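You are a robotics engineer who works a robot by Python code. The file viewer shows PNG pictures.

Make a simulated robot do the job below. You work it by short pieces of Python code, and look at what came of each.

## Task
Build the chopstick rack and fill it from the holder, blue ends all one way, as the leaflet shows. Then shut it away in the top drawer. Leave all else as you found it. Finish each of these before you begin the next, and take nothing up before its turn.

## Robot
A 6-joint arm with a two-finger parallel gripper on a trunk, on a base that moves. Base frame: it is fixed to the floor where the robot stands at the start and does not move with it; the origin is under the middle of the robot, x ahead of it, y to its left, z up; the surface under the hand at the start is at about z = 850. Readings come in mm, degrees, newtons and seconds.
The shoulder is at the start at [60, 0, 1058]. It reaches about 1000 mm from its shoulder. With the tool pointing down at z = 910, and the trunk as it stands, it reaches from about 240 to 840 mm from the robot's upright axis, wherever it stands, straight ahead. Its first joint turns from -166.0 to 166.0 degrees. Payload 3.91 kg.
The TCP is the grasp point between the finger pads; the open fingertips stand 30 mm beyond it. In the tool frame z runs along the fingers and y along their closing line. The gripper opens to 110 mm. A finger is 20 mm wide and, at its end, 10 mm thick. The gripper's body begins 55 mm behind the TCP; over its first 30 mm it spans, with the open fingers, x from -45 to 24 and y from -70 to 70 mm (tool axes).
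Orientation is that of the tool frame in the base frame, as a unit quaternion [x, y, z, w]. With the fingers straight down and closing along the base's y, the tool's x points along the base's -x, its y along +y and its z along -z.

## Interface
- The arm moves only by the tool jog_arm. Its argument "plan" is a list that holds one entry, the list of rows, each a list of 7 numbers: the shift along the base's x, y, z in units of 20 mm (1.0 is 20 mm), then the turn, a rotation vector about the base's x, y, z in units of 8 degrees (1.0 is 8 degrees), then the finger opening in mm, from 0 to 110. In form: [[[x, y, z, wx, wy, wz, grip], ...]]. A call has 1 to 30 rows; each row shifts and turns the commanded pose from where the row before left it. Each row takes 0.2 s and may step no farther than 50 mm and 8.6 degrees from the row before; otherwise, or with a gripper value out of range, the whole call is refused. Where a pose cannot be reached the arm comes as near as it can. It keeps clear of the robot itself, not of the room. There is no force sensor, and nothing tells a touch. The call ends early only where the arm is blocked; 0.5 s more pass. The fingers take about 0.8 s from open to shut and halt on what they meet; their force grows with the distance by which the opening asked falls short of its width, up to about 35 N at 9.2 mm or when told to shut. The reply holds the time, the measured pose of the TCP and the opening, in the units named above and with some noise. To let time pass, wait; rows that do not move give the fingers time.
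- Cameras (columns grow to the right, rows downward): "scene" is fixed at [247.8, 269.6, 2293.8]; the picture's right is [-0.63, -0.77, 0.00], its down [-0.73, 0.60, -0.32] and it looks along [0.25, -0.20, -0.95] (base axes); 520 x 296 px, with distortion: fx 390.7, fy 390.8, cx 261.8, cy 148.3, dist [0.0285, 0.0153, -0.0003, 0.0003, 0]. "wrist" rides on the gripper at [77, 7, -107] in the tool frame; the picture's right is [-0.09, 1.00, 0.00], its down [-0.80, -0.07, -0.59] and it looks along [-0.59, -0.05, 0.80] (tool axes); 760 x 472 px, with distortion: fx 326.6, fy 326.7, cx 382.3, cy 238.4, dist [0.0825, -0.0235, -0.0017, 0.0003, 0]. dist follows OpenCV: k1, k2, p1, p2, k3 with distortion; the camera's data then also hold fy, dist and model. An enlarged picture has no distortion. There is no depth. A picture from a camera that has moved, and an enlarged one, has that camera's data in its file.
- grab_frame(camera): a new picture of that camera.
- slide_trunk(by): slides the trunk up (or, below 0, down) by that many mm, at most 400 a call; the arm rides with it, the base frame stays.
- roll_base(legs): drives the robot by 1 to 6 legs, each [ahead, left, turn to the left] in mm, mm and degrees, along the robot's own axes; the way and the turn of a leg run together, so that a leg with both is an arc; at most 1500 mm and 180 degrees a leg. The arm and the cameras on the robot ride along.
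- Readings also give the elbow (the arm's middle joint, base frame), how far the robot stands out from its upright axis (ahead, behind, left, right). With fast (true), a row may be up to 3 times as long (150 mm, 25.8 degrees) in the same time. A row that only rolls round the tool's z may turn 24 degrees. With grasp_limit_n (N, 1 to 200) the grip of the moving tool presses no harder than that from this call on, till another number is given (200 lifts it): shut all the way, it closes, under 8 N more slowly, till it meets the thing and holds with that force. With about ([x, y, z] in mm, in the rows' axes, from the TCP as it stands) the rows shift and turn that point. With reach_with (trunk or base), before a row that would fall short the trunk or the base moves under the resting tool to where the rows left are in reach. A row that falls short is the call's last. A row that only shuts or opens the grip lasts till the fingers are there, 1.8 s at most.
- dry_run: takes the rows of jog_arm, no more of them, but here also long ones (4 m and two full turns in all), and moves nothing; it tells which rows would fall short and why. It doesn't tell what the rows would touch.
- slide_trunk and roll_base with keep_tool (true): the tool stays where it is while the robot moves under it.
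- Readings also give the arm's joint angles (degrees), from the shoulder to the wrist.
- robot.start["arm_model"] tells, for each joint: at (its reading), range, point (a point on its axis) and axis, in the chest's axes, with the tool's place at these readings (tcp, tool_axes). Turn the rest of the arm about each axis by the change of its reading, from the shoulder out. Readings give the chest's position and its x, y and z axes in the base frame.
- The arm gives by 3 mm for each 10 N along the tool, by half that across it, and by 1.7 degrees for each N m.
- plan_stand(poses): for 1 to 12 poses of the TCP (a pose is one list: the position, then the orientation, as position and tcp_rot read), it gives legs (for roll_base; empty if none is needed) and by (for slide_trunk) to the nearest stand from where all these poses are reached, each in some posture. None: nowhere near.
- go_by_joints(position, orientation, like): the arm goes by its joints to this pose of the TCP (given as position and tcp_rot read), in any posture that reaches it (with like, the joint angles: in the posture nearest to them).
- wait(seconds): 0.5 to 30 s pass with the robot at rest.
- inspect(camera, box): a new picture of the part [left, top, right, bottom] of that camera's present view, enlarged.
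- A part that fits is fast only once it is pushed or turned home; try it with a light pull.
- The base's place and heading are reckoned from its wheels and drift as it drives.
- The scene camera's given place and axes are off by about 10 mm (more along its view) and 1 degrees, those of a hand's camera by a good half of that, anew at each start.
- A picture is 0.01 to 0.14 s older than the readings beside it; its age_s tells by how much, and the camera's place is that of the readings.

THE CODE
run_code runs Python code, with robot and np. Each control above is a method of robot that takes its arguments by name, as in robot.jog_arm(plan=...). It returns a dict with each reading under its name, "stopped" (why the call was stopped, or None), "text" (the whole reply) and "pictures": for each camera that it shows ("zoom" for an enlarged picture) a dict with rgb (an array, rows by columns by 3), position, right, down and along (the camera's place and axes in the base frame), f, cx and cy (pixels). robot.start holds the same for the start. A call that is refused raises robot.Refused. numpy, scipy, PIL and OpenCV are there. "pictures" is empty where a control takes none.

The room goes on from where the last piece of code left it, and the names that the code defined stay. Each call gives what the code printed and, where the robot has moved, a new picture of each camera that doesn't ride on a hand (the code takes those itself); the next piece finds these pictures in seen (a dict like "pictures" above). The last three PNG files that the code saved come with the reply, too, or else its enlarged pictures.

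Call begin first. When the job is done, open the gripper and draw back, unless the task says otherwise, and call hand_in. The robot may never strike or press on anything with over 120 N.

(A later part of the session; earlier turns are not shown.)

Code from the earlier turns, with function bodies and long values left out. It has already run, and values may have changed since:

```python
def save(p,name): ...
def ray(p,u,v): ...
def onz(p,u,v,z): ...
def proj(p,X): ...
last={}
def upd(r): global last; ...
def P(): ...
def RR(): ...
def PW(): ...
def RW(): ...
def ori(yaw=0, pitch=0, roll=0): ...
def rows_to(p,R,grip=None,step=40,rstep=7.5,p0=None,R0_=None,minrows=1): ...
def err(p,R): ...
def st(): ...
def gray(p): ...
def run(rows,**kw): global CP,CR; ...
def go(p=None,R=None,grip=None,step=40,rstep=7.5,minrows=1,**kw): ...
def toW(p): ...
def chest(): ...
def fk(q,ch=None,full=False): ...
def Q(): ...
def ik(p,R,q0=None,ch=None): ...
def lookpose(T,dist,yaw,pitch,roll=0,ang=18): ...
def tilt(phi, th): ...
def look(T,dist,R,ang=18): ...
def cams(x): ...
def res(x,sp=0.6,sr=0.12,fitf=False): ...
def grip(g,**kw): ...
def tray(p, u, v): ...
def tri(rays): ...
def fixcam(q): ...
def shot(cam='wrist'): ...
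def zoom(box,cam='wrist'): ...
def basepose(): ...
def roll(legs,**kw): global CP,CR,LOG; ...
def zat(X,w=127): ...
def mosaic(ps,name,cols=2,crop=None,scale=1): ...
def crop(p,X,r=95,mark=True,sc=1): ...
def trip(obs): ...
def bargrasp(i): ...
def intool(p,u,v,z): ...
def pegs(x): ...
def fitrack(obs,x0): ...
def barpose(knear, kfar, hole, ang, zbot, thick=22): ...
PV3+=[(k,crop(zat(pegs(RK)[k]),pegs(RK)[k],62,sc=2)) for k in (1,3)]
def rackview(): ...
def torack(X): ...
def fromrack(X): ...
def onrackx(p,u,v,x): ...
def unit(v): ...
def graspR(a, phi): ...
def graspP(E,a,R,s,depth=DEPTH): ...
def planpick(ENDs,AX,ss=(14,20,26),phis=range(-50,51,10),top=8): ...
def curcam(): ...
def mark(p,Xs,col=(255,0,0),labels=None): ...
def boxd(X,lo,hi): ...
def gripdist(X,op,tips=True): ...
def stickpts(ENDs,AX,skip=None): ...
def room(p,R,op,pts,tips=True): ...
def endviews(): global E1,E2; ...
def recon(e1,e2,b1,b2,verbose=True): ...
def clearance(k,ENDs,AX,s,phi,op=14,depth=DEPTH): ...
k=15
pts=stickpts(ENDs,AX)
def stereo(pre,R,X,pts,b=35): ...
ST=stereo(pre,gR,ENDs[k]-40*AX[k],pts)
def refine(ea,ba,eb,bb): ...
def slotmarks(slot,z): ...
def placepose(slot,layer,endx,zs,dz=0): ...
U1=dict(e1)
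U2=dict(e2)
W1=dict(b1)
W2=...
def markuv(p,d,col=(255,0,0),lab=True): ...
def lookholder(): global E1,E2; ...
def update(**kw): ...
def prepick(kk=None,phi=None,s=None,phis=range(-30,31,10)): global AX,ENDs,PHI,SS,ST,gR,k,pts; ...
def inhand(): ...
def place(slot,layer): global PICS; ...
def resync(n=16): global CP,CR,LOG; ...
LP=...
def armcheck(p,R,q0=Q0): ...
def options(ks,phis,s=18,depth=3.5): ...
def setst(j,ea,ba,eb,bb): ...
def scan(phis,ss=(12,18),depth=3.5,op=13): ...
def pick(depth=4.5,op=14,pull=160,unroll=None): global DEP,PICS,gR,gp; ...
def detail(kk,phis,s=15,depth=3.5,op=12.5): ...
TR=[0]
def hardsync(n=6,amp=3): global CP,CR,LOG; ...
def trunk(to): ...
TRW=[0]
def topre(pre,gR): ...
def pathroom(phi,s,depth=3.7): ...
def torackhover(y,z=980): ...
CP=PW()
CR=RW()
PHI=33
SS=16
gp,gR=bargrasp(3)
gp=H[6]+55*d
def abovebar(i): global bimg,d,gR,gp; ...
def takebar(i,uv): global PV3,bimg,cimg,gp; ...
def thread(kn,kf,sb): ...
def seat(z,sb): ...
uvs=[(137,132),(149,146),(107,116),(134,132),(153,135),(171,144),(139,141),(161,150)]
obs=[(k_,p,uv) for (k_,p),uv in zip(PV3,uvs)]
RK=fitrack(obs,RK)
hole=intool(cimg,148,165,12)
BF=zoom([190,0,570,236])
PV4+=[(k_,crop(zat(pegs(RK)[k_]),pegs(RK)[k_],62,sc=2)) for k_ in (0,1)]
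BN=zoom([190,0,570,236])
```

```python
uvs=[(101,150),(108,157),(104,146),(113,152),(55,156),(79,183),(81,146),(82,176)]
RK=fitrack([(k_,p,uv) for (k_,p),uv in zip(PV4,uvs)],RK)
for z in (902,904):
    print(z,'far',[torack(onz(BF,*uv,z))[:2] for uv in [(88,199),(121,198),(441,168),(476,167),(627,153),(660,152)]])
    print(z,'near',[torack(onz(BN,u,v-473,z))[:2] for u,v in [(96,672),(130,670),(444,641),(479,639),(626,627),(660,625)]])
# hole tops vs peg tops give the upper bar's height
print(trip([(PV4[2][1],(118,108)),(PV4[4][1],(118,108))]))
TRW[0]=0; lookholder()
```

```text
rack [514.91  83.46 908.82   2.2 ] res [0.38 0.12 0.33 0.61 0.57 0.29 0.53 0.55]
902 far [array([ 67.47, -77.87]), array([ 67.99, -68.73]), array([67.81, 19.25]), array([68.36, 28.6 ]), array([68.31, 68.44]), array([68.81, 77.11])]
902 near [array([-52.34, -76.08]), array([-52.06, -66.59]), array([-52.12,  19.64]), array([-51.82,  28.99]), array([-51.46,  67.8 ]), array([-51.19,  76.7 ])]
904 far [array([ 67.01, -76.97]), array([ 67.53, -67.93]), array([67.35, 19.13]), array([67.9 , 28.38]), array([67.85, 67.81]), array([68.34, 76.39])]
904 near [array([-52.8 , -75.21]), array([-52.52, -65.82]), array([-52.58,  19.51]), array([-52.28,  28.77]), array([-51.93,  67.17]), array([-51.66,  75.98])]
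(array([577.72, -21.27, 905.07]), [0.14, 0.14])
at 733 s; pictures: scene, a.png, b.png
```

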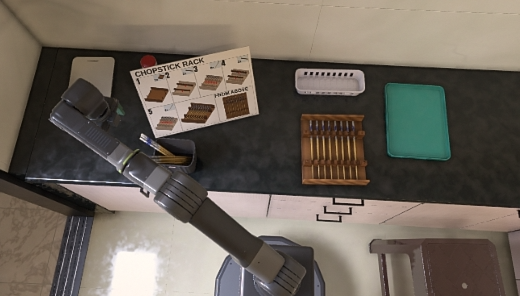

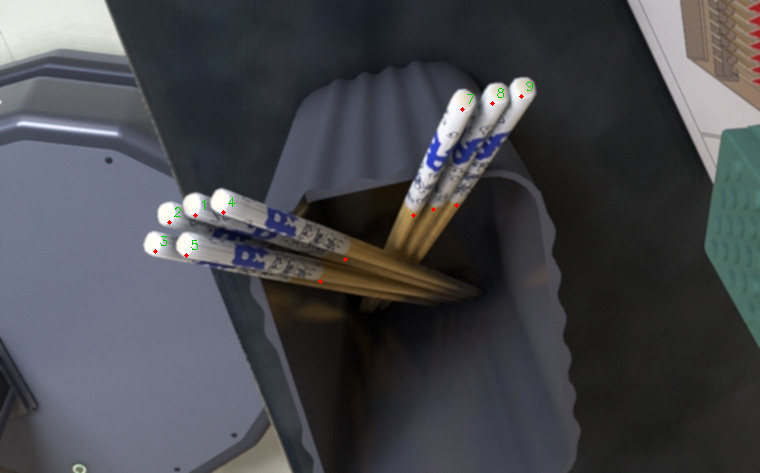

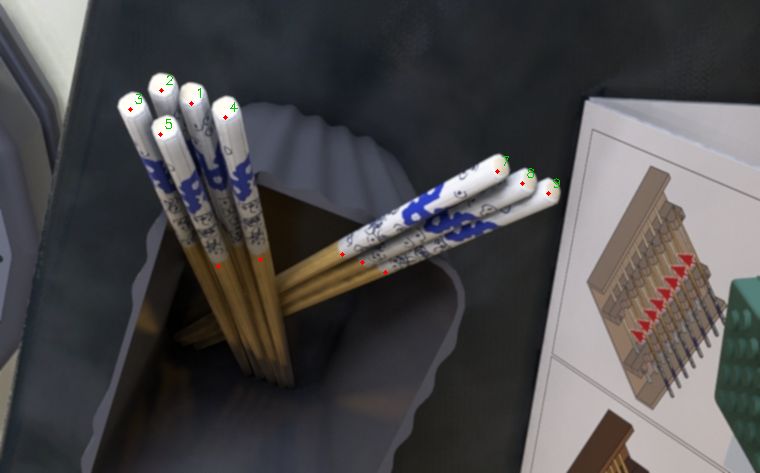

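```python
XO=-0.2; YO=0.0; PYAW=2.05
def placepose(slot,layer,endx,zs,dz=0):
    y=-84+24*slot+YO
    return fromrack([XO+120+endx,y,873.0+22*layer+zs+dz]),ori(PYAW,0)
update(k4=[(222,201),(226,107),(346,246),(258,254)],k1=[(194,205),(192,95)],k2=[(169,213),(163,84)],k3=[(155,243),(132,103)],k5=[(188,244),(165,126),(320,273),(220,263)],
k7=[(464,100),(499,166),(413,207),(342,250)],k8=[(497,94),(526,180),(435,203),(362,259)],k9=[(524,89),(550,189),(456,198),(386,269)])
ENDs,AX=recon(U1,U2,W1,W2); detail(4,range(10,61,5)); detail(5,range(-50,31,10)); detail(7,range(-60,-10,5)); detail(9,range(30,61,5))
```

```text
1 [ 388.15  776.36 1014.94] 0.07
2 [ 380.92  776.85 1016.88] 0.23
3 [ 375.26  771.34 1021.87] 0.31
4 [ 397.07  777.44 1018.72] 0.24 [-0.25  0.67  0.7 ] 88.0 0.88
5 [ 384.25  768.83 1022.19] 0.36 [-0.28  0.65  0.71] 84.9 0.74
7 [ 468.03  786.3  1013.3 ] 0.15 [0.28 0.69 0.67] 81.9 0.03
8 [ 476.92  784.81 1011.2 ] 0.1 [0.3  0.69 0.66] 81.8 0.01
9 [ 483.94  784.81 1011.89] 0.13 [0.3  0.7  0.65] 78.6 0.61
4 [(10, -3.4, 20), (15, -3.4, 21), (20, -3.4, 22), (25, -3.4, 24), (30, -3.4, 20), (35, -2.7, 16), (40, -1.4, 13), (45, -0.2, 9), (50, 0.9, 5), (55, 1.6, 1), (60, 1.9, -4)]
5 [(-50, -3.4, 19), (-40, -3.4, 21), (-30, -3.4, 22), (-20, -3.4, 23), (-10, -3.4, 25), (0, -3.2, 26), (10, -3.4, 24), (20, -3.4, 21), (30, -3.4, 18)]
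7 [(-60, 1.9, -4), (-55, 1.6, -4), (-50, 1.3, -4), (-45, 1.0, -4), (-40, 0.6, -3), (-35, 0.1, 0), (-30, -0.4, 4), (-25, -0.9, 9), (-20, -1.5, 14), (-15, -2.1, 19)]
9 [(30, -3.4, 24), (35, -3.4, 25), (40, -3.4, 25), (45, -3.2, 26), (50, -2.7, 26), (55, -2.3, 27), (60, -1.9, 27)]
at 733 s; pictures: none, as the robot has not moved
```

```python
def prepick(kk,phi,s,tr=0,b=(-35,35)):
    global ENDs,AX,k,gR,PHI,SS,ST,pts
    ENDs,AX=recon(U1,U2,W1,W2,verbose=False)
    k=kk; SS=s; PHI=phi; TRW[0]=tr
    gR=graspR(AX[k],PHI); gp=graspP(ENDs[k],AX[k],gR,SS); pts=stickpts(ENDs,AX)
    back=45
    while min(room(gp+gR.apply([0,dy,-back]),gR,0,pts) for dy in np.linspace(*b,9))<13: back+=5
    pre=gp-gR.apply([0,0,back]); c0,A_=chest(); ch=(c0+[0,0,tr-TR[0]],A_)
    for p in [pre-gR.apply([0,0,15])+[0,0,40],pre+gR.apply([0,b[0],0]),pre+gR.apply([0,b[1],0]),gp]:
        q,e=ik(p,gR,q0=np.array([-50,30,70,0,60,-20.]),ch=ch); dg=gripdist(gR.inv().apply(LP-p),14).min()
        print(q.round(),round(e,1),round(dg),end=' | '); assert e<0.3 and dg>30 and 15<q[4]<113
    print('\nk',k,'s',SS,'phi',PHI,'back',back,ENDs[k],AX[k])
    go([430,720,1190],ori(-10,0),0); go([420,660,1190],ori(60,15),0); trunk(tr)
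    go(pre-gR.apply([0,0,15])+[0,0,40],gR,0)
    ST=[]
    for dy in b:
        go(pre+gR.apply([0,dy,0]),gR,0,step=20); upd(robot.wait(seconds=0.5))
        u,v=proj(curcam(),ENDs[k]-40*AX[k])[0]; ST.append(zoom([u-170,0,u+170,211]))
    for p,n in zip(ST,'ab'): save(mark(p,[ENDs[k],ENDs[k]-79*AX[k]]),n+'.png')
prepick(7,-26,19,tr=-160,b=(-45,25))
```

```text
[-65.  15.  84. -36.  45.  25.] 0.0 238 | [-59.  17.  87. -35.  37.  22.] 0.0 191 | [-67.  19.  90. -44.  38.  36.] 0.0 211 | [-59.  28.  86. -44.  30.  34.] 0.0 123 | 
k 7 s 19 phi -26 back 85 [ 468.03  786.3  1013.3 ] [0.28 0.69 0.67]
trunk [-313.0, 227.0] off [-0.81 -0.05  1.4 ]
resync [-0.29 -0.01  0.11] [ 0.08 -0.02 -0.14]
at 753 s; pictures: scene, a.png, b.png
```

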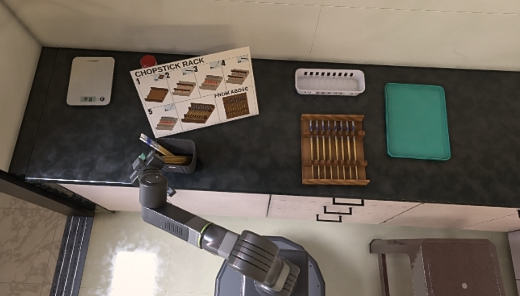

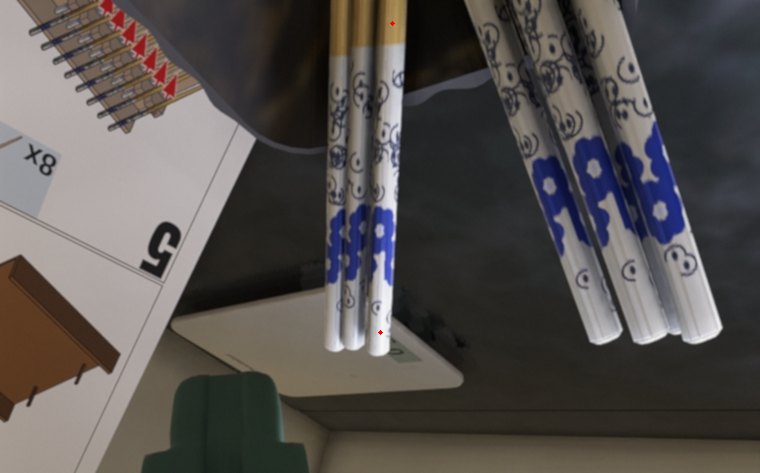

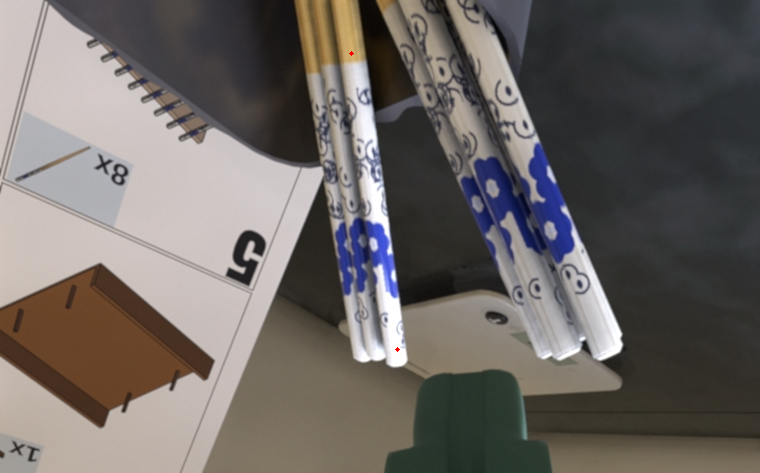

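```python
refine((379,351),(391,44),(398,362),(354,62))
setst(8,(354,346),(363,46),(376,357),(333,65))
for a_,b_ in [((604,337),(546,353)),((649,336),(567,352)),((702,335),(608,350))]:
    X,e=trip([(ST[0],a_),(ST[1],b_)]); print(X,e)
for j in (1,2,3,4,5): ENDs[j]=ENDs[j]+[0,2.5,4.5]; print(j,ENDs[j])
GOOD=[7,8]; scan(range(-40,-10,5)); detail(7,range(-40,-10,5)); pathroom(-26,15)
```

```text
end shift (tool) [-4.87 -0.39 -0.93] [0.84, 0.84] L 80.7 [1.13, 1.13] axis [0.27 0.68 0.68] was [0.28 0.69 0.67]
8 rel [ 0.77 -7.25  3.47] 0.83 L 79.5
[ 398.86  779.38 1023.08] [0.77, 0.77]
[ 387.19  773.59 1026.44] [0.92, 0.92]
[ 377.64  775.55 1025.85] [1.09, 1.09]
1 [ 388.15  778.86 1019.44]
2 [ 380.92  779.35 1021.38]
3 [ 375.26  773.84 1026.37]
4 [ 397.07  779.94 1023.22]
5 [ 384.25  771.33 1026.69]
s 12 [(-40, -1.8), (-35, -2.4), (-30, -3.0), (-25, -3.5), (-20, -3.5), (-15, -3.5)]
s 18 [(-40, -1.7), (-35, -2.3), (-30, -2.9), (-25, -3.5), (-20, -3.5), (-15, -3.5)]
7 [(-40, -1.7, -4), (-35, -2.3, -1), (-30, -2.9, 3), (-25, -3.4, 7), (-20, -3.4, 13), (-15, -3.4, 18)]
in [43, 28, 22, 17, 13, 6] out [6, 6, 14, 28, 41, 41, 41, 45, 52, 62, 73, 86]
at 753 s; pictures: none, as the robot has not moved
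```

```python
def grab(depth=3.7,op=13):
    global gR,gp,DEP,PICS
    DEP=depth; gR=graspR(AX[k],PHI); gp=graspP(ENDs[k],AX[k],gR,SS,depth=depth)
    go(gp-gR.apply([0,0,max(45,-gR.inv().apply(CP-gp)[2])]),gR,op); go(gp-gR.apply([0,0,15]),step=15); go(gp,step=3); upd(robot.wait(seconds=0.5))
    a=mark(zoom([190,0,570,236]),[ENDs[k],ENDs[k]-79*AX[k]])
    w=grip(0,grasp_limit_n=20); b=zoom([190,0,570,236]); print('width',w); PICS=[a,b]
    mosaic(PICS,'a.png',scale=0.7)
    assert 4.5<w<7.2
def pull(L=160,unroll=None):
    go(gp+40*AX[k],step=8)
    R2=gR if unroll is None else graspR(AX[k],unroll)
    go(graspP(ENDs[k],AX[k],R2,SS,depth=DEP)+L*AX[k],R2,step=15); upd(robot.wait(seconds=0.5))
    c,bx,sc=inhand(); print('boundary x',bx,round(sc,2),'expected',79-SS,'width',last['grip_width']); PICS.append(c)
    mosaic(PICS,'a.png',3,scale=0.5)
    assert 4.5<last['grip_width']<7.2
    for D in (U1,U2,W1,W2): D.pop(k,None)
PHI=-26; SS=16
grab(3.7); save(zoom([300,130,460,230]),'b.png')
```

```text
width 6.1
at 758 s; pictures: scene, a.png, b.png
```

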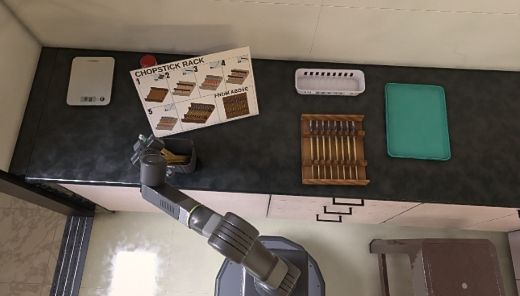

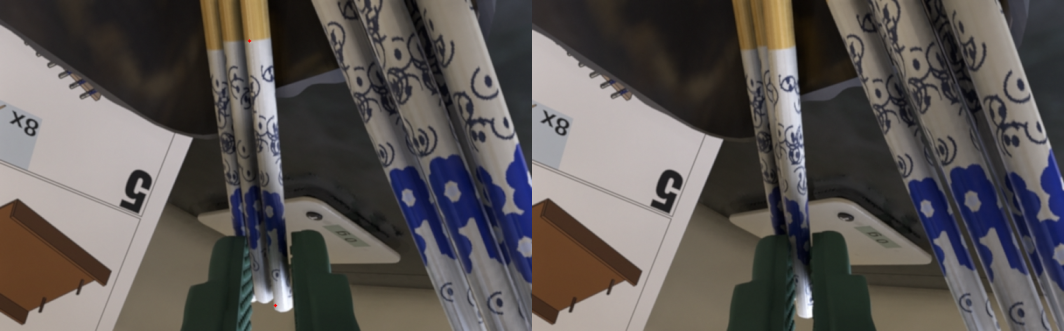

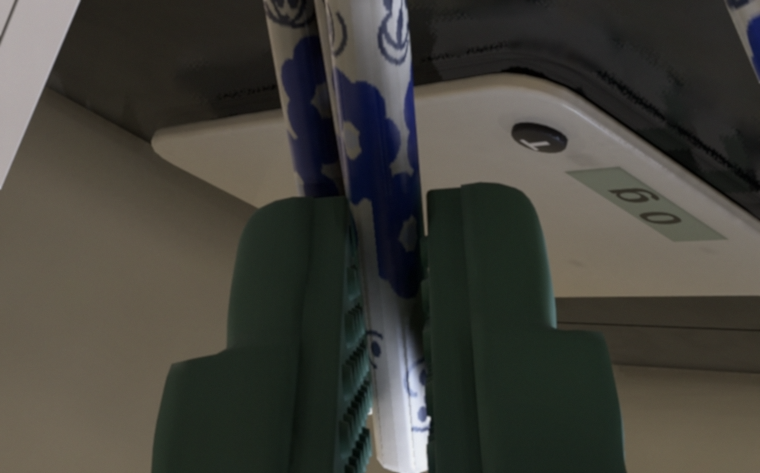

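```python
def pull(L=160,unroll=None,ease=0):
    off=-gR.apply([0,0,ease])
    if ease: go(gp+off,step=2)
    go(gp+off+40*AX[k],step=8)
    R2=gR if unroll is None else graspR(AX[k],unroll)
    go(graspP(ENDs[k],AX[k],R2,SS,depth=DEP)+off+L*AX[k],R2,step=15); upd(robot.wait(seconds=0.5))
    c,bx,sc=inhand(); print('boundary x',bx,round(sc,2),'expected',79-SS,'width',last['grip_width']); PICS.append(c)
    mosaic(PICS,'a.png',3,scale=0.5)
    assert 4.5<last['grip_width']<7.2
    for D in (U1,U2,W1,W2): D.pop(k,None)
pull(155,unroll=-5,ease=4)
c=PICS[-1]; save(c,'b.png')
```

```text
boundary x 62.0 0.3 expected 63 width 6.0
at 764 s; pictures: scene, a.png, b.png
```

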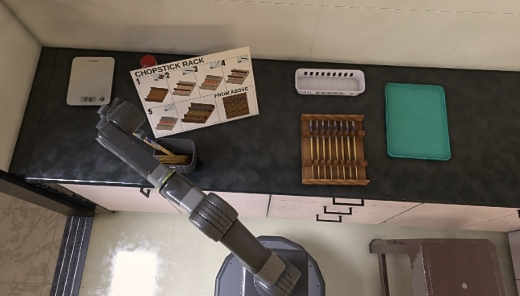

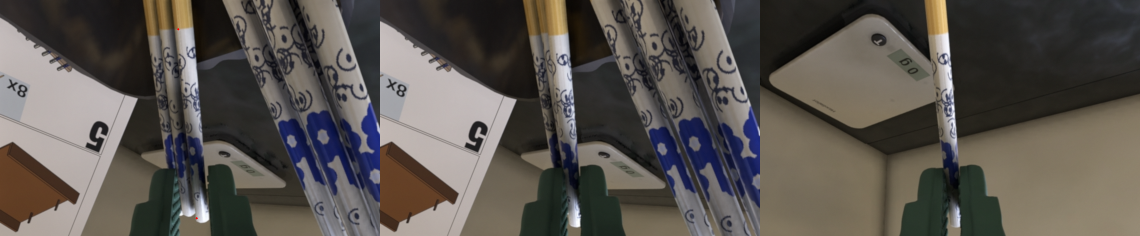

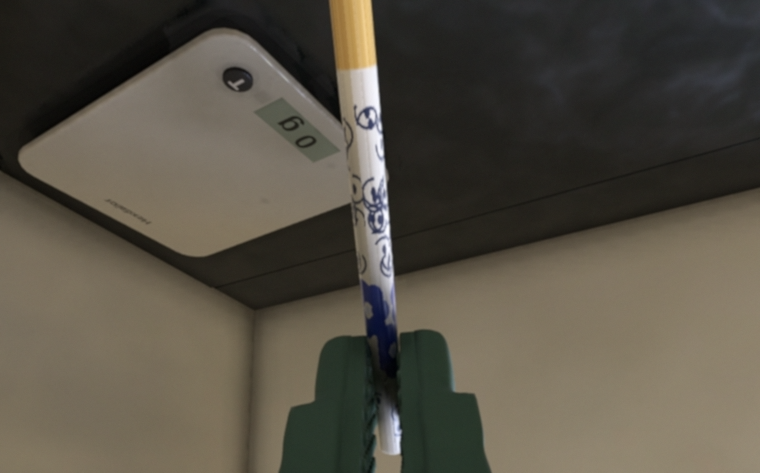

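```python
for z in (20,22,24,26): print(z,intool(c,391,451,z),intool(c,356,68,z),np.linalg.norm(intool(c,391,451,z)-intool(c,356,68,z)))
DEP=6.5
def torackhover(y,z=990):
    go(CP+[-10,-30,50],step=25)
    go([470,560,1230],ori(55,25))
    trunk(0)
    go([540,250,1130],ori(RK[3],0))
    go(fromrack([100,y,z]),ori(PYAW,0))
place(7,1); resync(); lookholder()
```

```text
20 [-16.    -0.53  20.  ] [62.22  0.05 20.  ] 78.22338452611466
22 [-17.41  -0.63  22.  ] [62.02 -0.05 22.  ] 79.43560853171945
24 [-18.82  -0.73  24.  ] [61.82 -0.14 24.  ] 80.64783253732425
26 [-20.24  -0.83  26.  ] [61.62 -0.23 26.  ] 81.86005654292906
trunk [-473.0, 67.0] off [ 0.45  0.98 -0.6 ]
resync [-0.13 -0.91  0.09] [ 0.04  0.18 -0.02]
boundary x 62.0 0.27 width 6.0
resync [ 0.71 -0.3  -0.19] [0.02 0.06 0.  ]
at 799 s; pictures: scene, c.png, a.png, b.png
```

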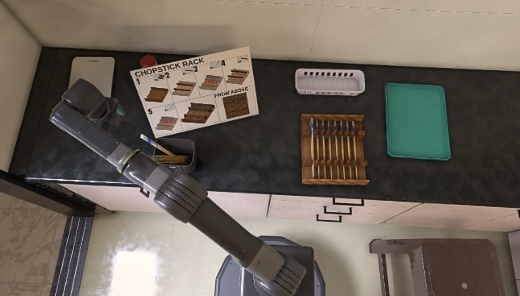

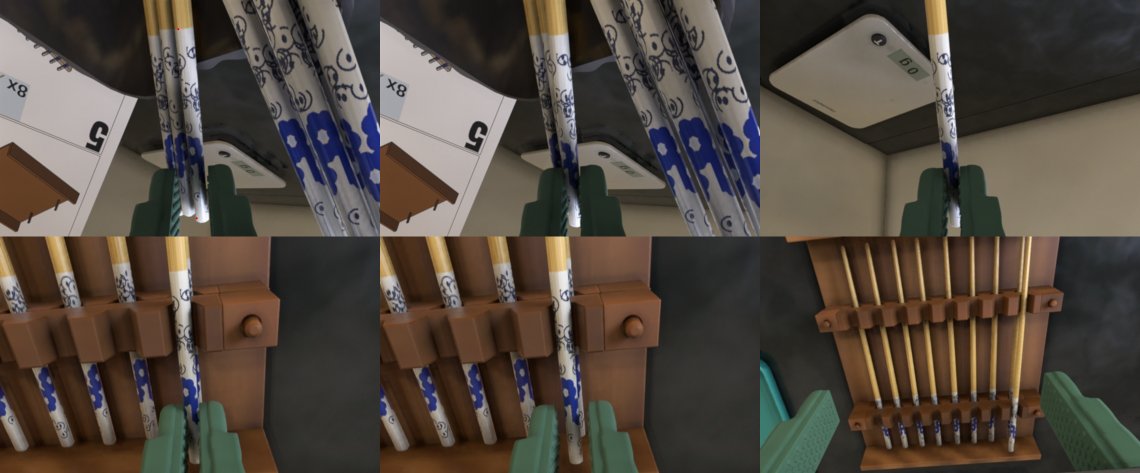

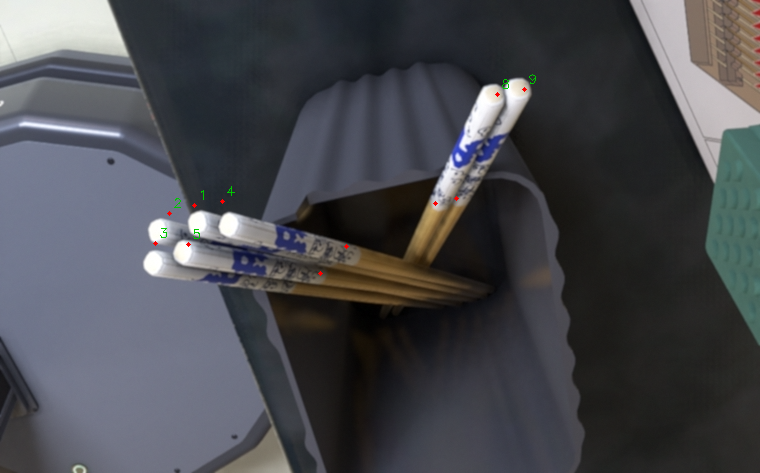

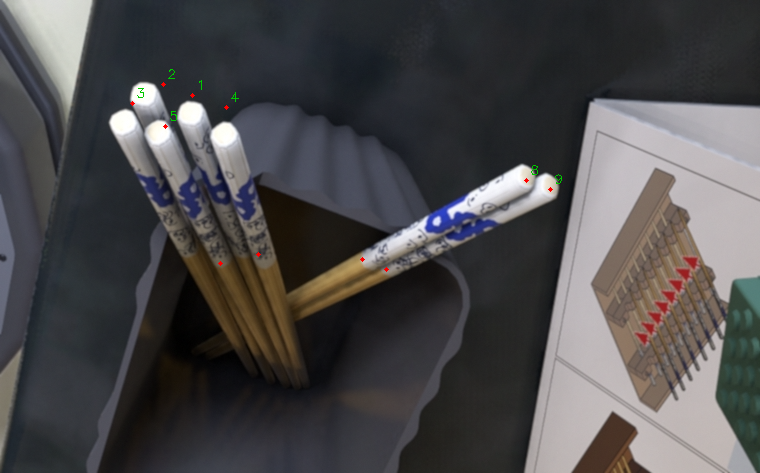

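```python
update(k4=[(230,223),(225,133),(357,255),(266,265)],k1=[(200,222),(191,112)],k2=[(159,230),(144,94)],k3=[(154,263),(123,121),(295,288),(188,255)],k5=[(185,252),(159,131),(322,277),(221,263)],
k8=[(492,96),(523,177),(441,205),(368,260)],k9=[(519,90),(547,186),(458,200),(388,269)])
ENDs,AX=recon(U1,U2,W1,W2); detail(4,range(10,61,5)); detail(3,range(-70,1,10)); detail(8,range(-60,-10,5))
```

```text
1 [ 389.36  773.72 1020.42] 0.37
2 [ 377.3   773.94 1020.01] 0.18
3 [ 374.7   768.4  1027.84] 0.31 [-0.28  0.64  0.72] 85.1 0.38
4 [ 398.56  773.23 1024.72] 0.18 [-0.28  0.64  0.72] 85.8 0.42
5 [ 383.32  767.98 1024.79] 0.4 [-0.31  0.64  0.71] 83.1 0.04
8 [ 475.33  785.67 1013.35] 0.06 [0.27 0.71 0.66] 79.1 0.54
9 [ 482.46  785.55 1013.28] 0.2 [0.28 0.71 0.64] 77.0 0.22
4 [(10, -3.4, 25), (15, -2.3, 27), (20, -1.1, 28), (25, 0.2, 29), (30, 1.3, 27), (35, 2.2, 23), (40, 2.5, 19), (45, 2.8, 14), (50, 3.1, 10), (55, 3.4, 6), (60, 3.6, 1)]
3 [(-70, 0.2, 29), (-60, -0.5, 28), (-50, -1.3, 28), (-40, -2.4, 27), (-30, -3.4, 25), (-20, -3.4, 24), (-10, -3.4, 23), (0, -3.4, 21)]
8 [(-60, -0.7, -4), (-55, -1.0, -4), (-50, -1.3, -4), (-45, -1.6, -4), (-40, -1.9, -4), (-35, -2.3, -4), (-30, -2.7, -4), (-25, -3.1, 0), (-20, -3.4, 6), (-15, -3.4, 12)]
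at 799 s; pictures: none, as the robot has not moved
```

```python
prepick(4,28,19,tr=0,b=(-22,48))
```

```text
[-36.  54.  39.  49. 107. -84.] 0.0 90 | [-37.  59.  38.  48. 103. -86.] 0.0 49 | [-36.  49.  54.  47. 100. -91.] 0.0 111 | [-39.  56.  49.  48.  96. -90.] 0.0 75 | 
k 4 s 19 phi 28 back 45 [ 398.56  773.23 1024.72] [-0.28  0.64  0.72]
at 810 s; pictures: scene, a.png, b.png
```

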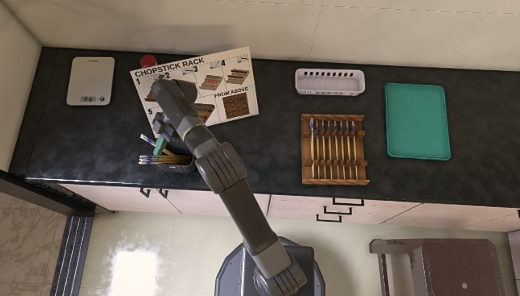

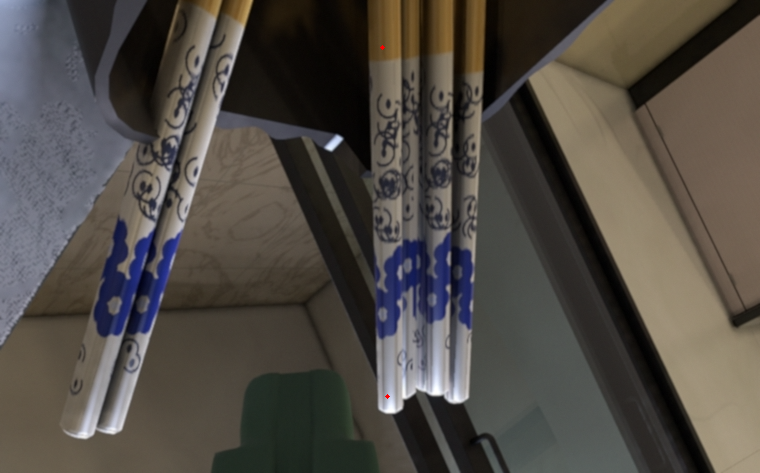

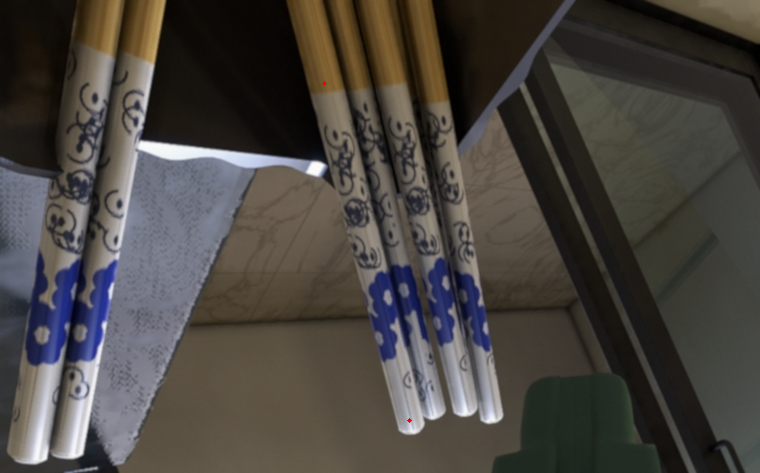

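```python
refine((391,408),(385,59),(411,428),(328,92))
setst(1,(406,394),(407,57),(433,413),(358,90)); setst(5,(435,391),(439,53),(465,410),(390,85))
GOOD=[4,1,5]; scan(range(20,45,5)); pathroom(30,16)
PHI=31; SS=16
assert clearance(k,{j:ENDs[j] for j in GOOD},AX,SS,PHI,op=13,depth=3.5)>-2
grab(3.7); pull(160,unroll=5,ease=2); resync()
place(6,1); resync(); lookholder()
```

```text
end shift (tool) [-1.78  0.73 -2.25] [0.52, 0.52] L 79.0 [0.19, 0.19] axis [-0.27  0.63  0.73] was [-0.28  0.64  0.72]
1 rel [0.   4.84 7.45] 0.61 L 78.4
5 rel [-1.31 13.19 10.35] 0.58 L 79.9
s 12 [(20, -1.0), (25, -0.3), (30, 0.3), (35, 1.0), (40, 1.6)]
s 18 [(20, -1.2), (25, -0.5), (30, 0.1), (35, 0.8), (40, 1.4)]
in [72, 57, 47, 38, 33, 28] out [28, 29, 30, 35, 44, 56, 69, 76, 79, 85, 93, 103]
width 5.5
boundary x 63.25 0.3 expected 63 width 5.5
resync [-0.64 -0.03  0.13] [-0.04  0.02  0.06]
!! off: reading-cmd [ 1.86  3.23 -2.  ] [ 0.   -0.    0.12] at [614.4  150.48 978.  ]
boundary x 63.25 0.28 width 5.5
resync [-0.12 -0.1  -0.3 ] [-0.   -0.05  0.04]
at 849 s; pictures: scene, c.png, a.png, b.png
```

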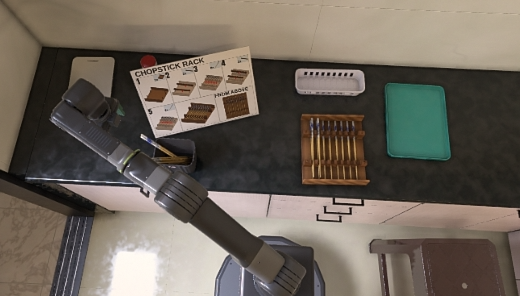

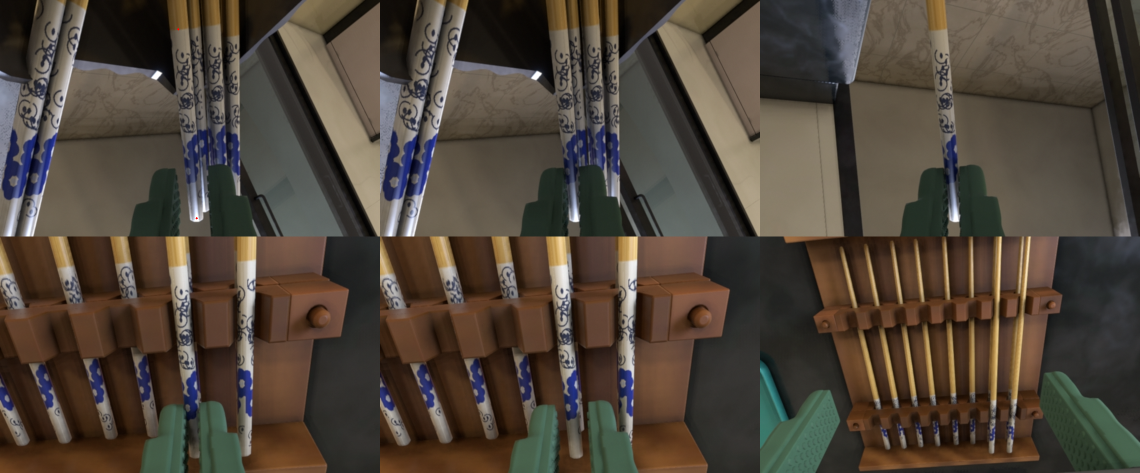

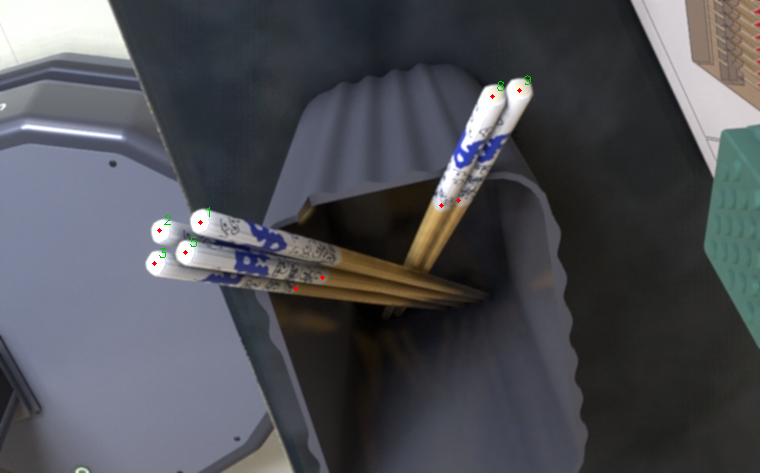

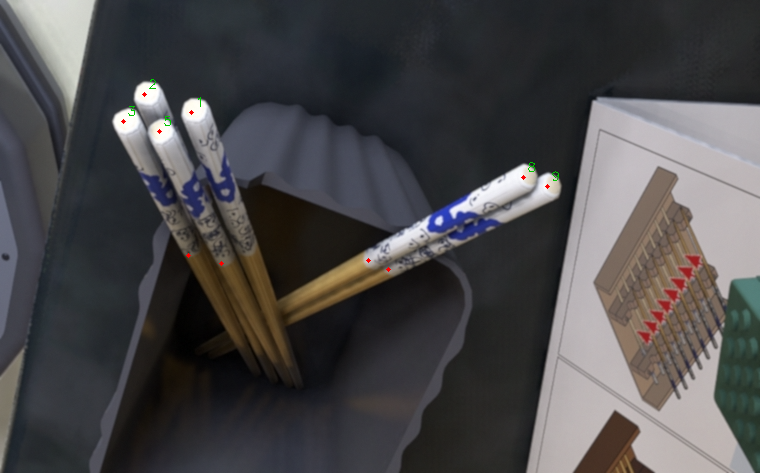

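```python
update(k1=[(201,221),(196,110),(337,256),(247,253)],k2=[(161,230),(148,92)],k3=[(156,263),(127,120),(296,288),(191,254)],k5=[(186,251),(162,129),(323,277),(224,263)],
k8=[(494,96),(526,176),(442,204),(370,259)],k9=[(521,90),(550,186),(459,200),(390,268)])
ENDs,AX=recon(U1,U2,W1,W2); detail(1,range(30,81,10)); detail(5,range(0,61,10)); detail(3,range(-80,1,10)); detail(8,range(-70,-10,10))
c0,A_=chest()
for ph in (-50,-60,-70):
  for tr in (0,-160,-250):
    R=graspR(AX[3],ph); p=graspP(ENDs[3],AX[3],R,16); ch=(c0+[0,0,tr],A_)
    print(ph,tr,R.apply([0,0,1]),[ (ik(pp,R,q0=np.array([-55,30,80,0,40,-20.]),ch=ch)[0].round()) for pp in (p-R.apply([0,0,60]),p,p+160*AX[3])])
```

```text
1 [ 390.52  775.46 1023.39] 0.43 [-0.29  0.65  0.7 ] 85.4 0.22
2 [ 378.46  775.22 1022.4 ] 0.47
3 [ 375.85  769.49 1029.88] 0.49 [-0.28  0.64  0.72] 83.8 0.52
5 [ 384.05  769.04 1026.16] 0.53 [-0.31  0.64  0.7 ] 81.8 0.05
8 [ 475.64  786.42 1014.97] 0.27 [0.26 0.7  0.66] 79.5 0.61
9 [ 482.8   786.14 1014.77] 0.29 [0.29 0.71 0.64] 76.3 0.03
1 [(30, -3.4, 22), (40, -3.4, 11), (50, -3.4, 1), (60, -2.0, -4), (70, -0.7, -4), (80, 0.4, -4)]
5 [(0, -3.4, 22), (10, -3.4, 24), (20, -3.4, 23), (30, -3.4, 21), (40, -3.4, 7), (50, -3.4, -3), (60, -3.4, -4)]
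3 [(-80, -0.8, 28), (-70, 0.0, 29), (-60, -0.5, 28), (-50, -1.3, 28), (-40, -2.2, 27), (-30, -3.3, 26), (-20, -3.4, 24), (-10, -3.4, 23), (0, -3.4, 22)]
8 [(-70, -0.1, -4), (-60, -0.8, -4), (-50, -1.4, -4), (-40, -2.0, -4), (-30, -2.8, -4), (-20, -3.4, 6)]
-50 0 [ 0.52  0.73 -0.45] [array([-64.,  25., 113.,  23., -23., -53.]), array([-63.,  34., 106.,  19., -24., -50.]), array([ -58.,   28.,   96., -156.,    9.,  121.])]
-50 -160 [ 0.52  0.73 -0.45] [array([-55.,   8., 111., -79.,   0.,  43.]), array([-59.,  17., 101., -15.,   0., -19.]), array([-71.,  19.,  84., -48.,  21.,  17.])]
-50 -250 [ 0.52  0.73 -0.45] [array([-63.,   3.,  99., -29.,  17.,  -5.]), array([-61.,  11.,  96., -34.,  12.,   0.]), array([-73.,  17.,  69., -30.,  35.,  -2.])]
-60 0 [ 0.65  0.67 -0.35] [array([-69.,  29., 113.,  40., -37., -65.]), array([-66.,  36., 105.,  36., -35., -63.]), array([ -64.,   31.,  100., -137.,   26.,  107.])]
-60 -160 [ 0.65  0.67 -0.35] [array([ -49.,    9.,  112., -162.,   11.,  123.]), array([ -57.,   16.,   93.,   98.,  -11., -134.]), array([-71.,  20.,  89., -83.,  24.,  52.])]
-60 -250 [ 0.65  0.67 -0.35] [array([-59.,   4., 108., -94.,  13.,  59.]), array([ -54.,   12.,  102., -116.,    9.,   79.]), array([-74.,  18.,  76., -57.,  33.,  23.])]
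-70 0 [ 0.77  0.6  -0.24] [array([-75.,  34., 112.,  49., -51., -68.]), array([-70.,  40., 104.,  45., -47., -68.]), array([ -68.,   34.,  101., -130.,   41.,  104.])]
-70 -160 [ 0.77  0.6  -0.24] [array([ -58.,   13.,  117., -140.,   32.,  107.]), array([ -55.,   21.,  110., -146.,   31.,  112.]), array([-72.,  22.,  91., -99.,  34.,  68.])]
-70 -250 [ 0.77  0.6  -0.24] [array([ -63.,    6.,  111., -114.,   27.,   80.]), array([ -57.,   14.,  104., -123.,   23.,   88.]), array([-75.,  19.,  79., -79.,  37.,  44.])]
at 849 s; pictures: none, as the robot has not moved
```

```python
for ph in (-30,-35,-40,-45):
  for tr in (0,-160,-260):
    R=graspR(AX[3],ph); p=graspP(ENDs[3],AX[3],R,16); ch=(c0+[0,0,tr],A_)
    print(ph,tr,[ (ik(pp,R,q0=np.array([-55,20,80,30,40,-60.]),ch=ch)[0].round()) for pp in (p-R.apply([0,35,50]),p-R.apply([0,-35,50]),p,p+160*AX[3])])
for tr in (-260,):
    ch=(c0+[0,0,tr],A_); print([ik(np.array(pp,float),R_,q0=np.array([-50,20,50,0,90,-10.]),ch=ch) for pp,R_ in [([420,660,1190],ori(60,15)),([470,560,1230],ori(55,25))]])
```

```text
-30 0 [array([ -43.,   26.,   92.,   63.,   28., -107.]), array([ -48.,   24.,  101.,   75.,   21., -117.]), array([ -47.,   31.,   92.,   74.,   22., -115.]), array([-65.,  27.,  82.,  23.,  20., -54.])]
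-30 -160 [array([-46.,  14.,  82.,  36.,  40., -73.]), array([-54.,   9.,  92.,  32.,  31., -67.]), array([-52.,  18.,  85.,  35.,  31., -71.]), array([-65.,  20.,  67.,  11.,  41., -40.])]
-30 -260 [array([-47.,  12.,  70.,  28.,  52., -61.]), array([-55.,   5.,  81.,  22.,  44., -55.]), array([-53.,  14.,  75.,  25.,  43., -58.]), array([-65.,  21.,  51.,   9.,  56., -36.])]
-35 0 [array([ -44.,   25.,   95.,   71.,   21., -113.]), array([ -48.,   24.,  103.,   90.,   17., -131.]), array([ -47.,   31.,   94.,   86.,   18., -127.]), array([-67.,  27.,  87.,   5.,  11., -35.])]
-35 -160 [array([-49.,  12.,  86.,  32.,  32., -69.]), array([-58.,   8.,  96.,  24.,  22., -58.]), array([-54.,  17.,  88.,  30.,  23., -66.]), array([-67.,  20.,  71.,   2.,  34., -31.])]
-35 -260 [array([-49.,   9.,  75.,  23.,  45., -57.]), array([-58.,   4.,  86.,  14.,  36., -47.]), array([-55.,  12.,  79.,  19.,  36., -53.]), array([-67.,  19.,  55.,   1.,  50., -31.])]
-40 0 [array([ -44.,   24.,   98.,   84.,   16., -126.]), array([ -46.,   25.,  106.,  116.,   16., -159.]), array([ -46.,   31.,   97.,  107.,   15., -149.]), array([-66.,  28.,  95., -44.,   2.,  13.])]
-40 -160 [array([-52.,  11.,  91.,  25.,  24., -61.]), array([-62.,   8., 102.,   5.,  12., -38.]), array([-57.,  16.,  92.,  20.,  15., -55.]), array([-69.,  19.,  75., -11.,  29., -19.])]
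-40 -260 [array([-53.,   7.,  80.,  15.,  37., -50.]), array([-62.,   3.,  91.,   2.,  28., -35.]), array([-58.,  11.,  83.,  10.,  28., -44.]), array([-70.,  18.,  60.,  -7.,  45., -24.])]
-45 0 [array([ -42.,   24.,  101.,  107.,   15., -150.]), array([-65.,  27., 114.,  16., -23., -46.]), array([-60.,  33., 107.,   5., -21., -38.]), array([ -57.,   28.,   93., -164.,    1.,  129.])]
-45 -160 [array([-56.,  10.,  96.,  10.,  14., -46.]), array([-60.,   9., 111., -54.,   0.,  20.]), array([-59.,  17., 102., -28.,   1.,  -7.]), array([-71.,  19.,  80., -27.,  24.,  -3.])]
-45 -260 [array([-56.,   6.,  85.,   5.,  29., -40.]), array([-65.,   3.,  96., -17.,  21., -15.]), array([-60.,  11.,  88.,  -5.,  21., -29.]), array([-71.,  18.,  64., -18.,  40., -15.])]
[(array([-49.63,  29.75,  20.15,   2.91, 115.  ,  -8.37]), np.float64(0.8354422023927243)), (array([-35.69,  23.67,  23.06,   8.45, 109.13, -14.4 ]), np.float64(5.165520508151401e-12))]
at 849 s; pictures: none, as the robot has not moved
```

```python
def prepick(kk,phi,s,tr=0,b=(-35,35)):
    global ENDs,AX,k,gR,PHI,SS,ST,pts
    ENDs,AX=recon(U1,U2,W1,W2,verbose=False)
    k=kk; SS=s; PHI=phi; TRW[0]=tr
    gR=graspR(AX[k],PHI); gp=graspP(ENDs[k],AX[k],gR,SS); pts=stickpts(ENDs,AX)
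    back=45
    while min(room(gp+gR.apply([0,dy,-back]),gR,0,pts) for dy in np.linspace(*b,9))<13: back+=5
    pre=gp-gR.apply([0,0,back]); c0,A_=chest(); ch=(c0+[0,0,tr-TR[0]],A_)
    for p in [pre-gR.apply([0,0,15])+[0,0,40],pre+gR.apply([0,b[0],0]),pre+gR.apply([0,b[1],0]),gp]:
        q,e=ik(p,gR,q0=np.array([-50,20,70,0,60,-20.]),ch=ch); dg=gripdist(gR.inv().apply(LP-p),14).min()
        print(q.round(),round(e,1),round(dg),end=' | '); assert e<0.3 and dg>30 and 15<q[4]<113
    print('\nk',k,'s',SS,'phi',PHI,'back',back,ENDs[k],AX[k])
    go([430,720,1190],ori(-10,0),0); go([410,640,1180],ori(65,25),0); trunk(tr)
    go(pre-gR.apply([0,0,15])+[0,0,40],gR,0)
    ST=[]
    for dy in b:
        go(pre+gR.apply([0,dy,0]),gR,0,step=20); upd(robot.wait(seconds=0.5))
        u,v=proj(curcam(),ENDs[k]-40*AX[k])[0]; ST.append(zoom([u-170,0,u+170,211]))
    for p,n in zip(ST,'ab'): save(mark(p,[ENDs[k],ENDs[k]-79*AX[k]]),n+'.png')
def torackhover(y,z=990):
    go(CP+[0,-30,45],step=25)
    go([440,560,1210],ori(60,27))
    trunk(0)
    go([540,250,1130],ori(RK[3],0))
    go(fromrack([100,y,z]),ori(PYAW,0))
prepick(3,-38,19,tr=-240,b=(-40,30))
```

```text
[-55.   4.  81.  14.  39. -47.] 0.0 261 | [-50.   9.  80.  21.  37. -56.] 0.0 209 | [-60.   5.  91.  10.  28. -43.] 0.0 245 | [-56.  12.  84.  16.  28. -50.] 0.0 196 | 
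k 3 s 19 phi -38 back 45 [ 375.85  769.49 1029.88] [-0.28  0.64  0.72]
trunk [-233.0, 307.0] off [0.04 0.14 0.7 ]
resync [-0.51 -0.37 -0.68] [ 0.02 -0.01  0.11]
at 870 s; pictures: scene, a.png, b.png
```

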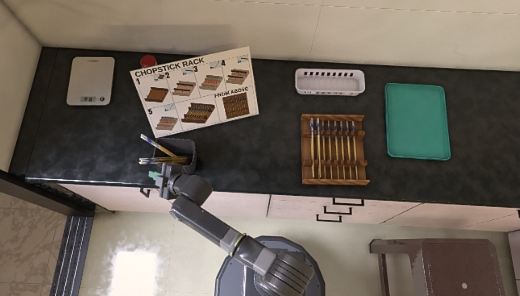

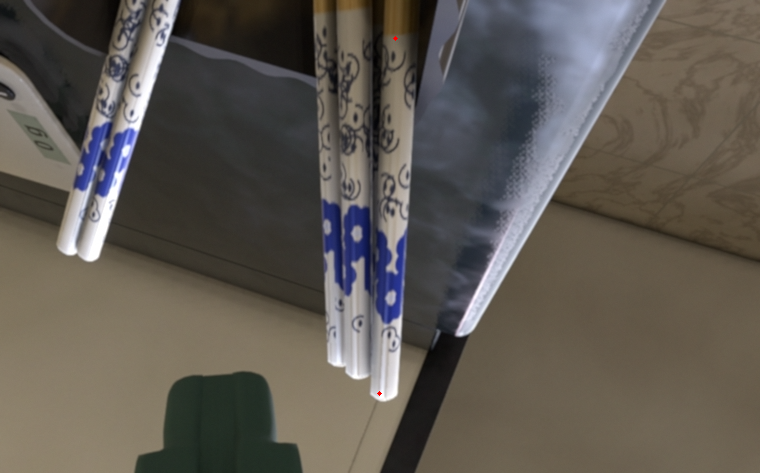

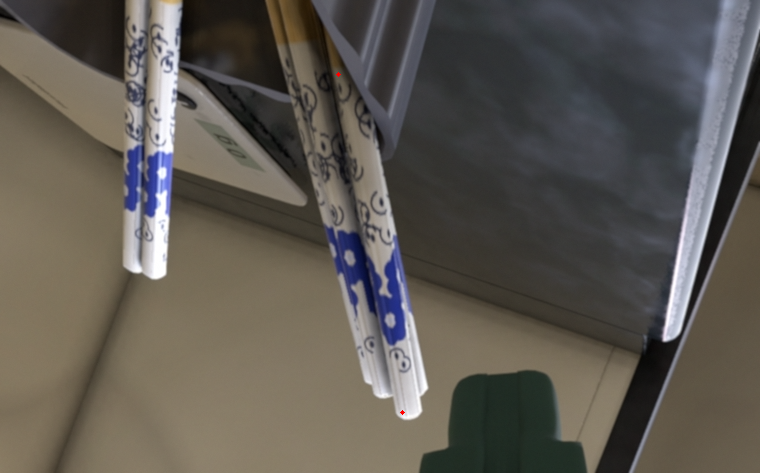

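```python
refine((384,395),(400,35),(408,413),(347,69))
setst(5,(357,374),(353,10),(384,393),(303,40))
GOOD=[3,5]; scan(range(-45,-20,5),ss=(10,16))
PHI=-39; SS=14
grab(3.7); save(zoom([300,130,460,230]),'b.png')
```

```text
end shift (tool) [-0.82  1.33  0.62] [0.13, 0.13] L 80.2 [0.07, 0.07] axis [-0.28  0.62  0.73] was [-0.28  0.64  0.72]
5 rel [ 4.14 -6.49  5.01] 0.03 L 81.3
s 10 [(-45, -1.5), (-40, -2.1), (-35, -2.7), (-30, -3.3), (-25, -3.5)]
s 16 [(-45, -1.5), (-40, -2.1), (-35, -2.7), (-30, -3.4), (-25, -3.5)]
width 6.3
at 876 s; pictures: scene, a.png, b.png
```

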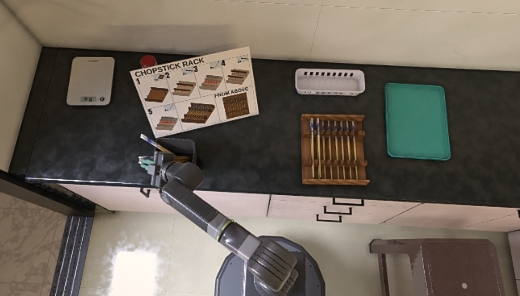

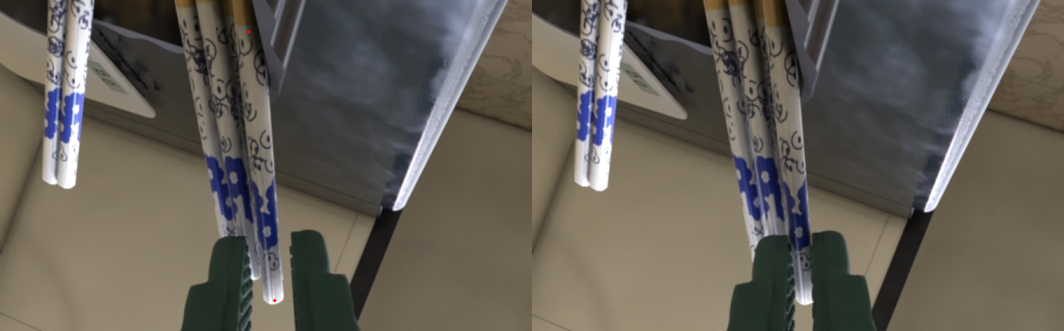

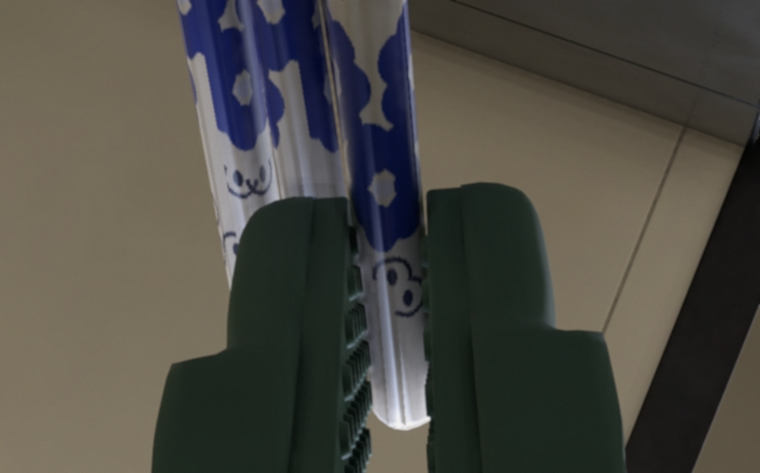

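```python
def pull(L=160,unroll=None,ease=0,ephi=None):
    off=-(gR if ephi is None else graspR(AX[k],ephi)).apply([0,0,ease])
    if ease: go(gp+off,step=2)
    go(gp+off+40*AX[k],step=8)
    R2=gR if unroll is None else graspR(AX[k],unroll)
    go(graspP(ENDs[k],AX[k],R2,SS,depth=DEP)+off+L*AX[k],R2,step=15); upd(robot.wait(seconds=0.5))
    c,bx,sc=inhand(); print('boundary x',bx,round(sc,2),'expected',79-SS,'width',last['grip_width']); PICS.append(c)
    mosaic(PICS,'a.png',3,scale=0.5)
    assert 4.5<last['grip_width']<7.2
    for D in (U1,U2,W1,W2): D.pop(k,None)
pull(160,unroll=-20,ease=2.5,ephi=10)
place(5,1); resync(); lookholder()
```

```text
boundary x 66.25 0.28 expected 65 width 6.3
trunk [-473.0, 67.0] off [ 0.4   1.76 -0.4 ]
resync [-0.35 -0.49  0.3 ] [0.12 0.07 0.2 ]
boundary x 66.5 0.26 width 6.3
resync [-0.22  0.06 -0.56] [ 0.06  0.03 -0.04]
at 916 s; pictures: scene, c.png, a.png, b.png
```

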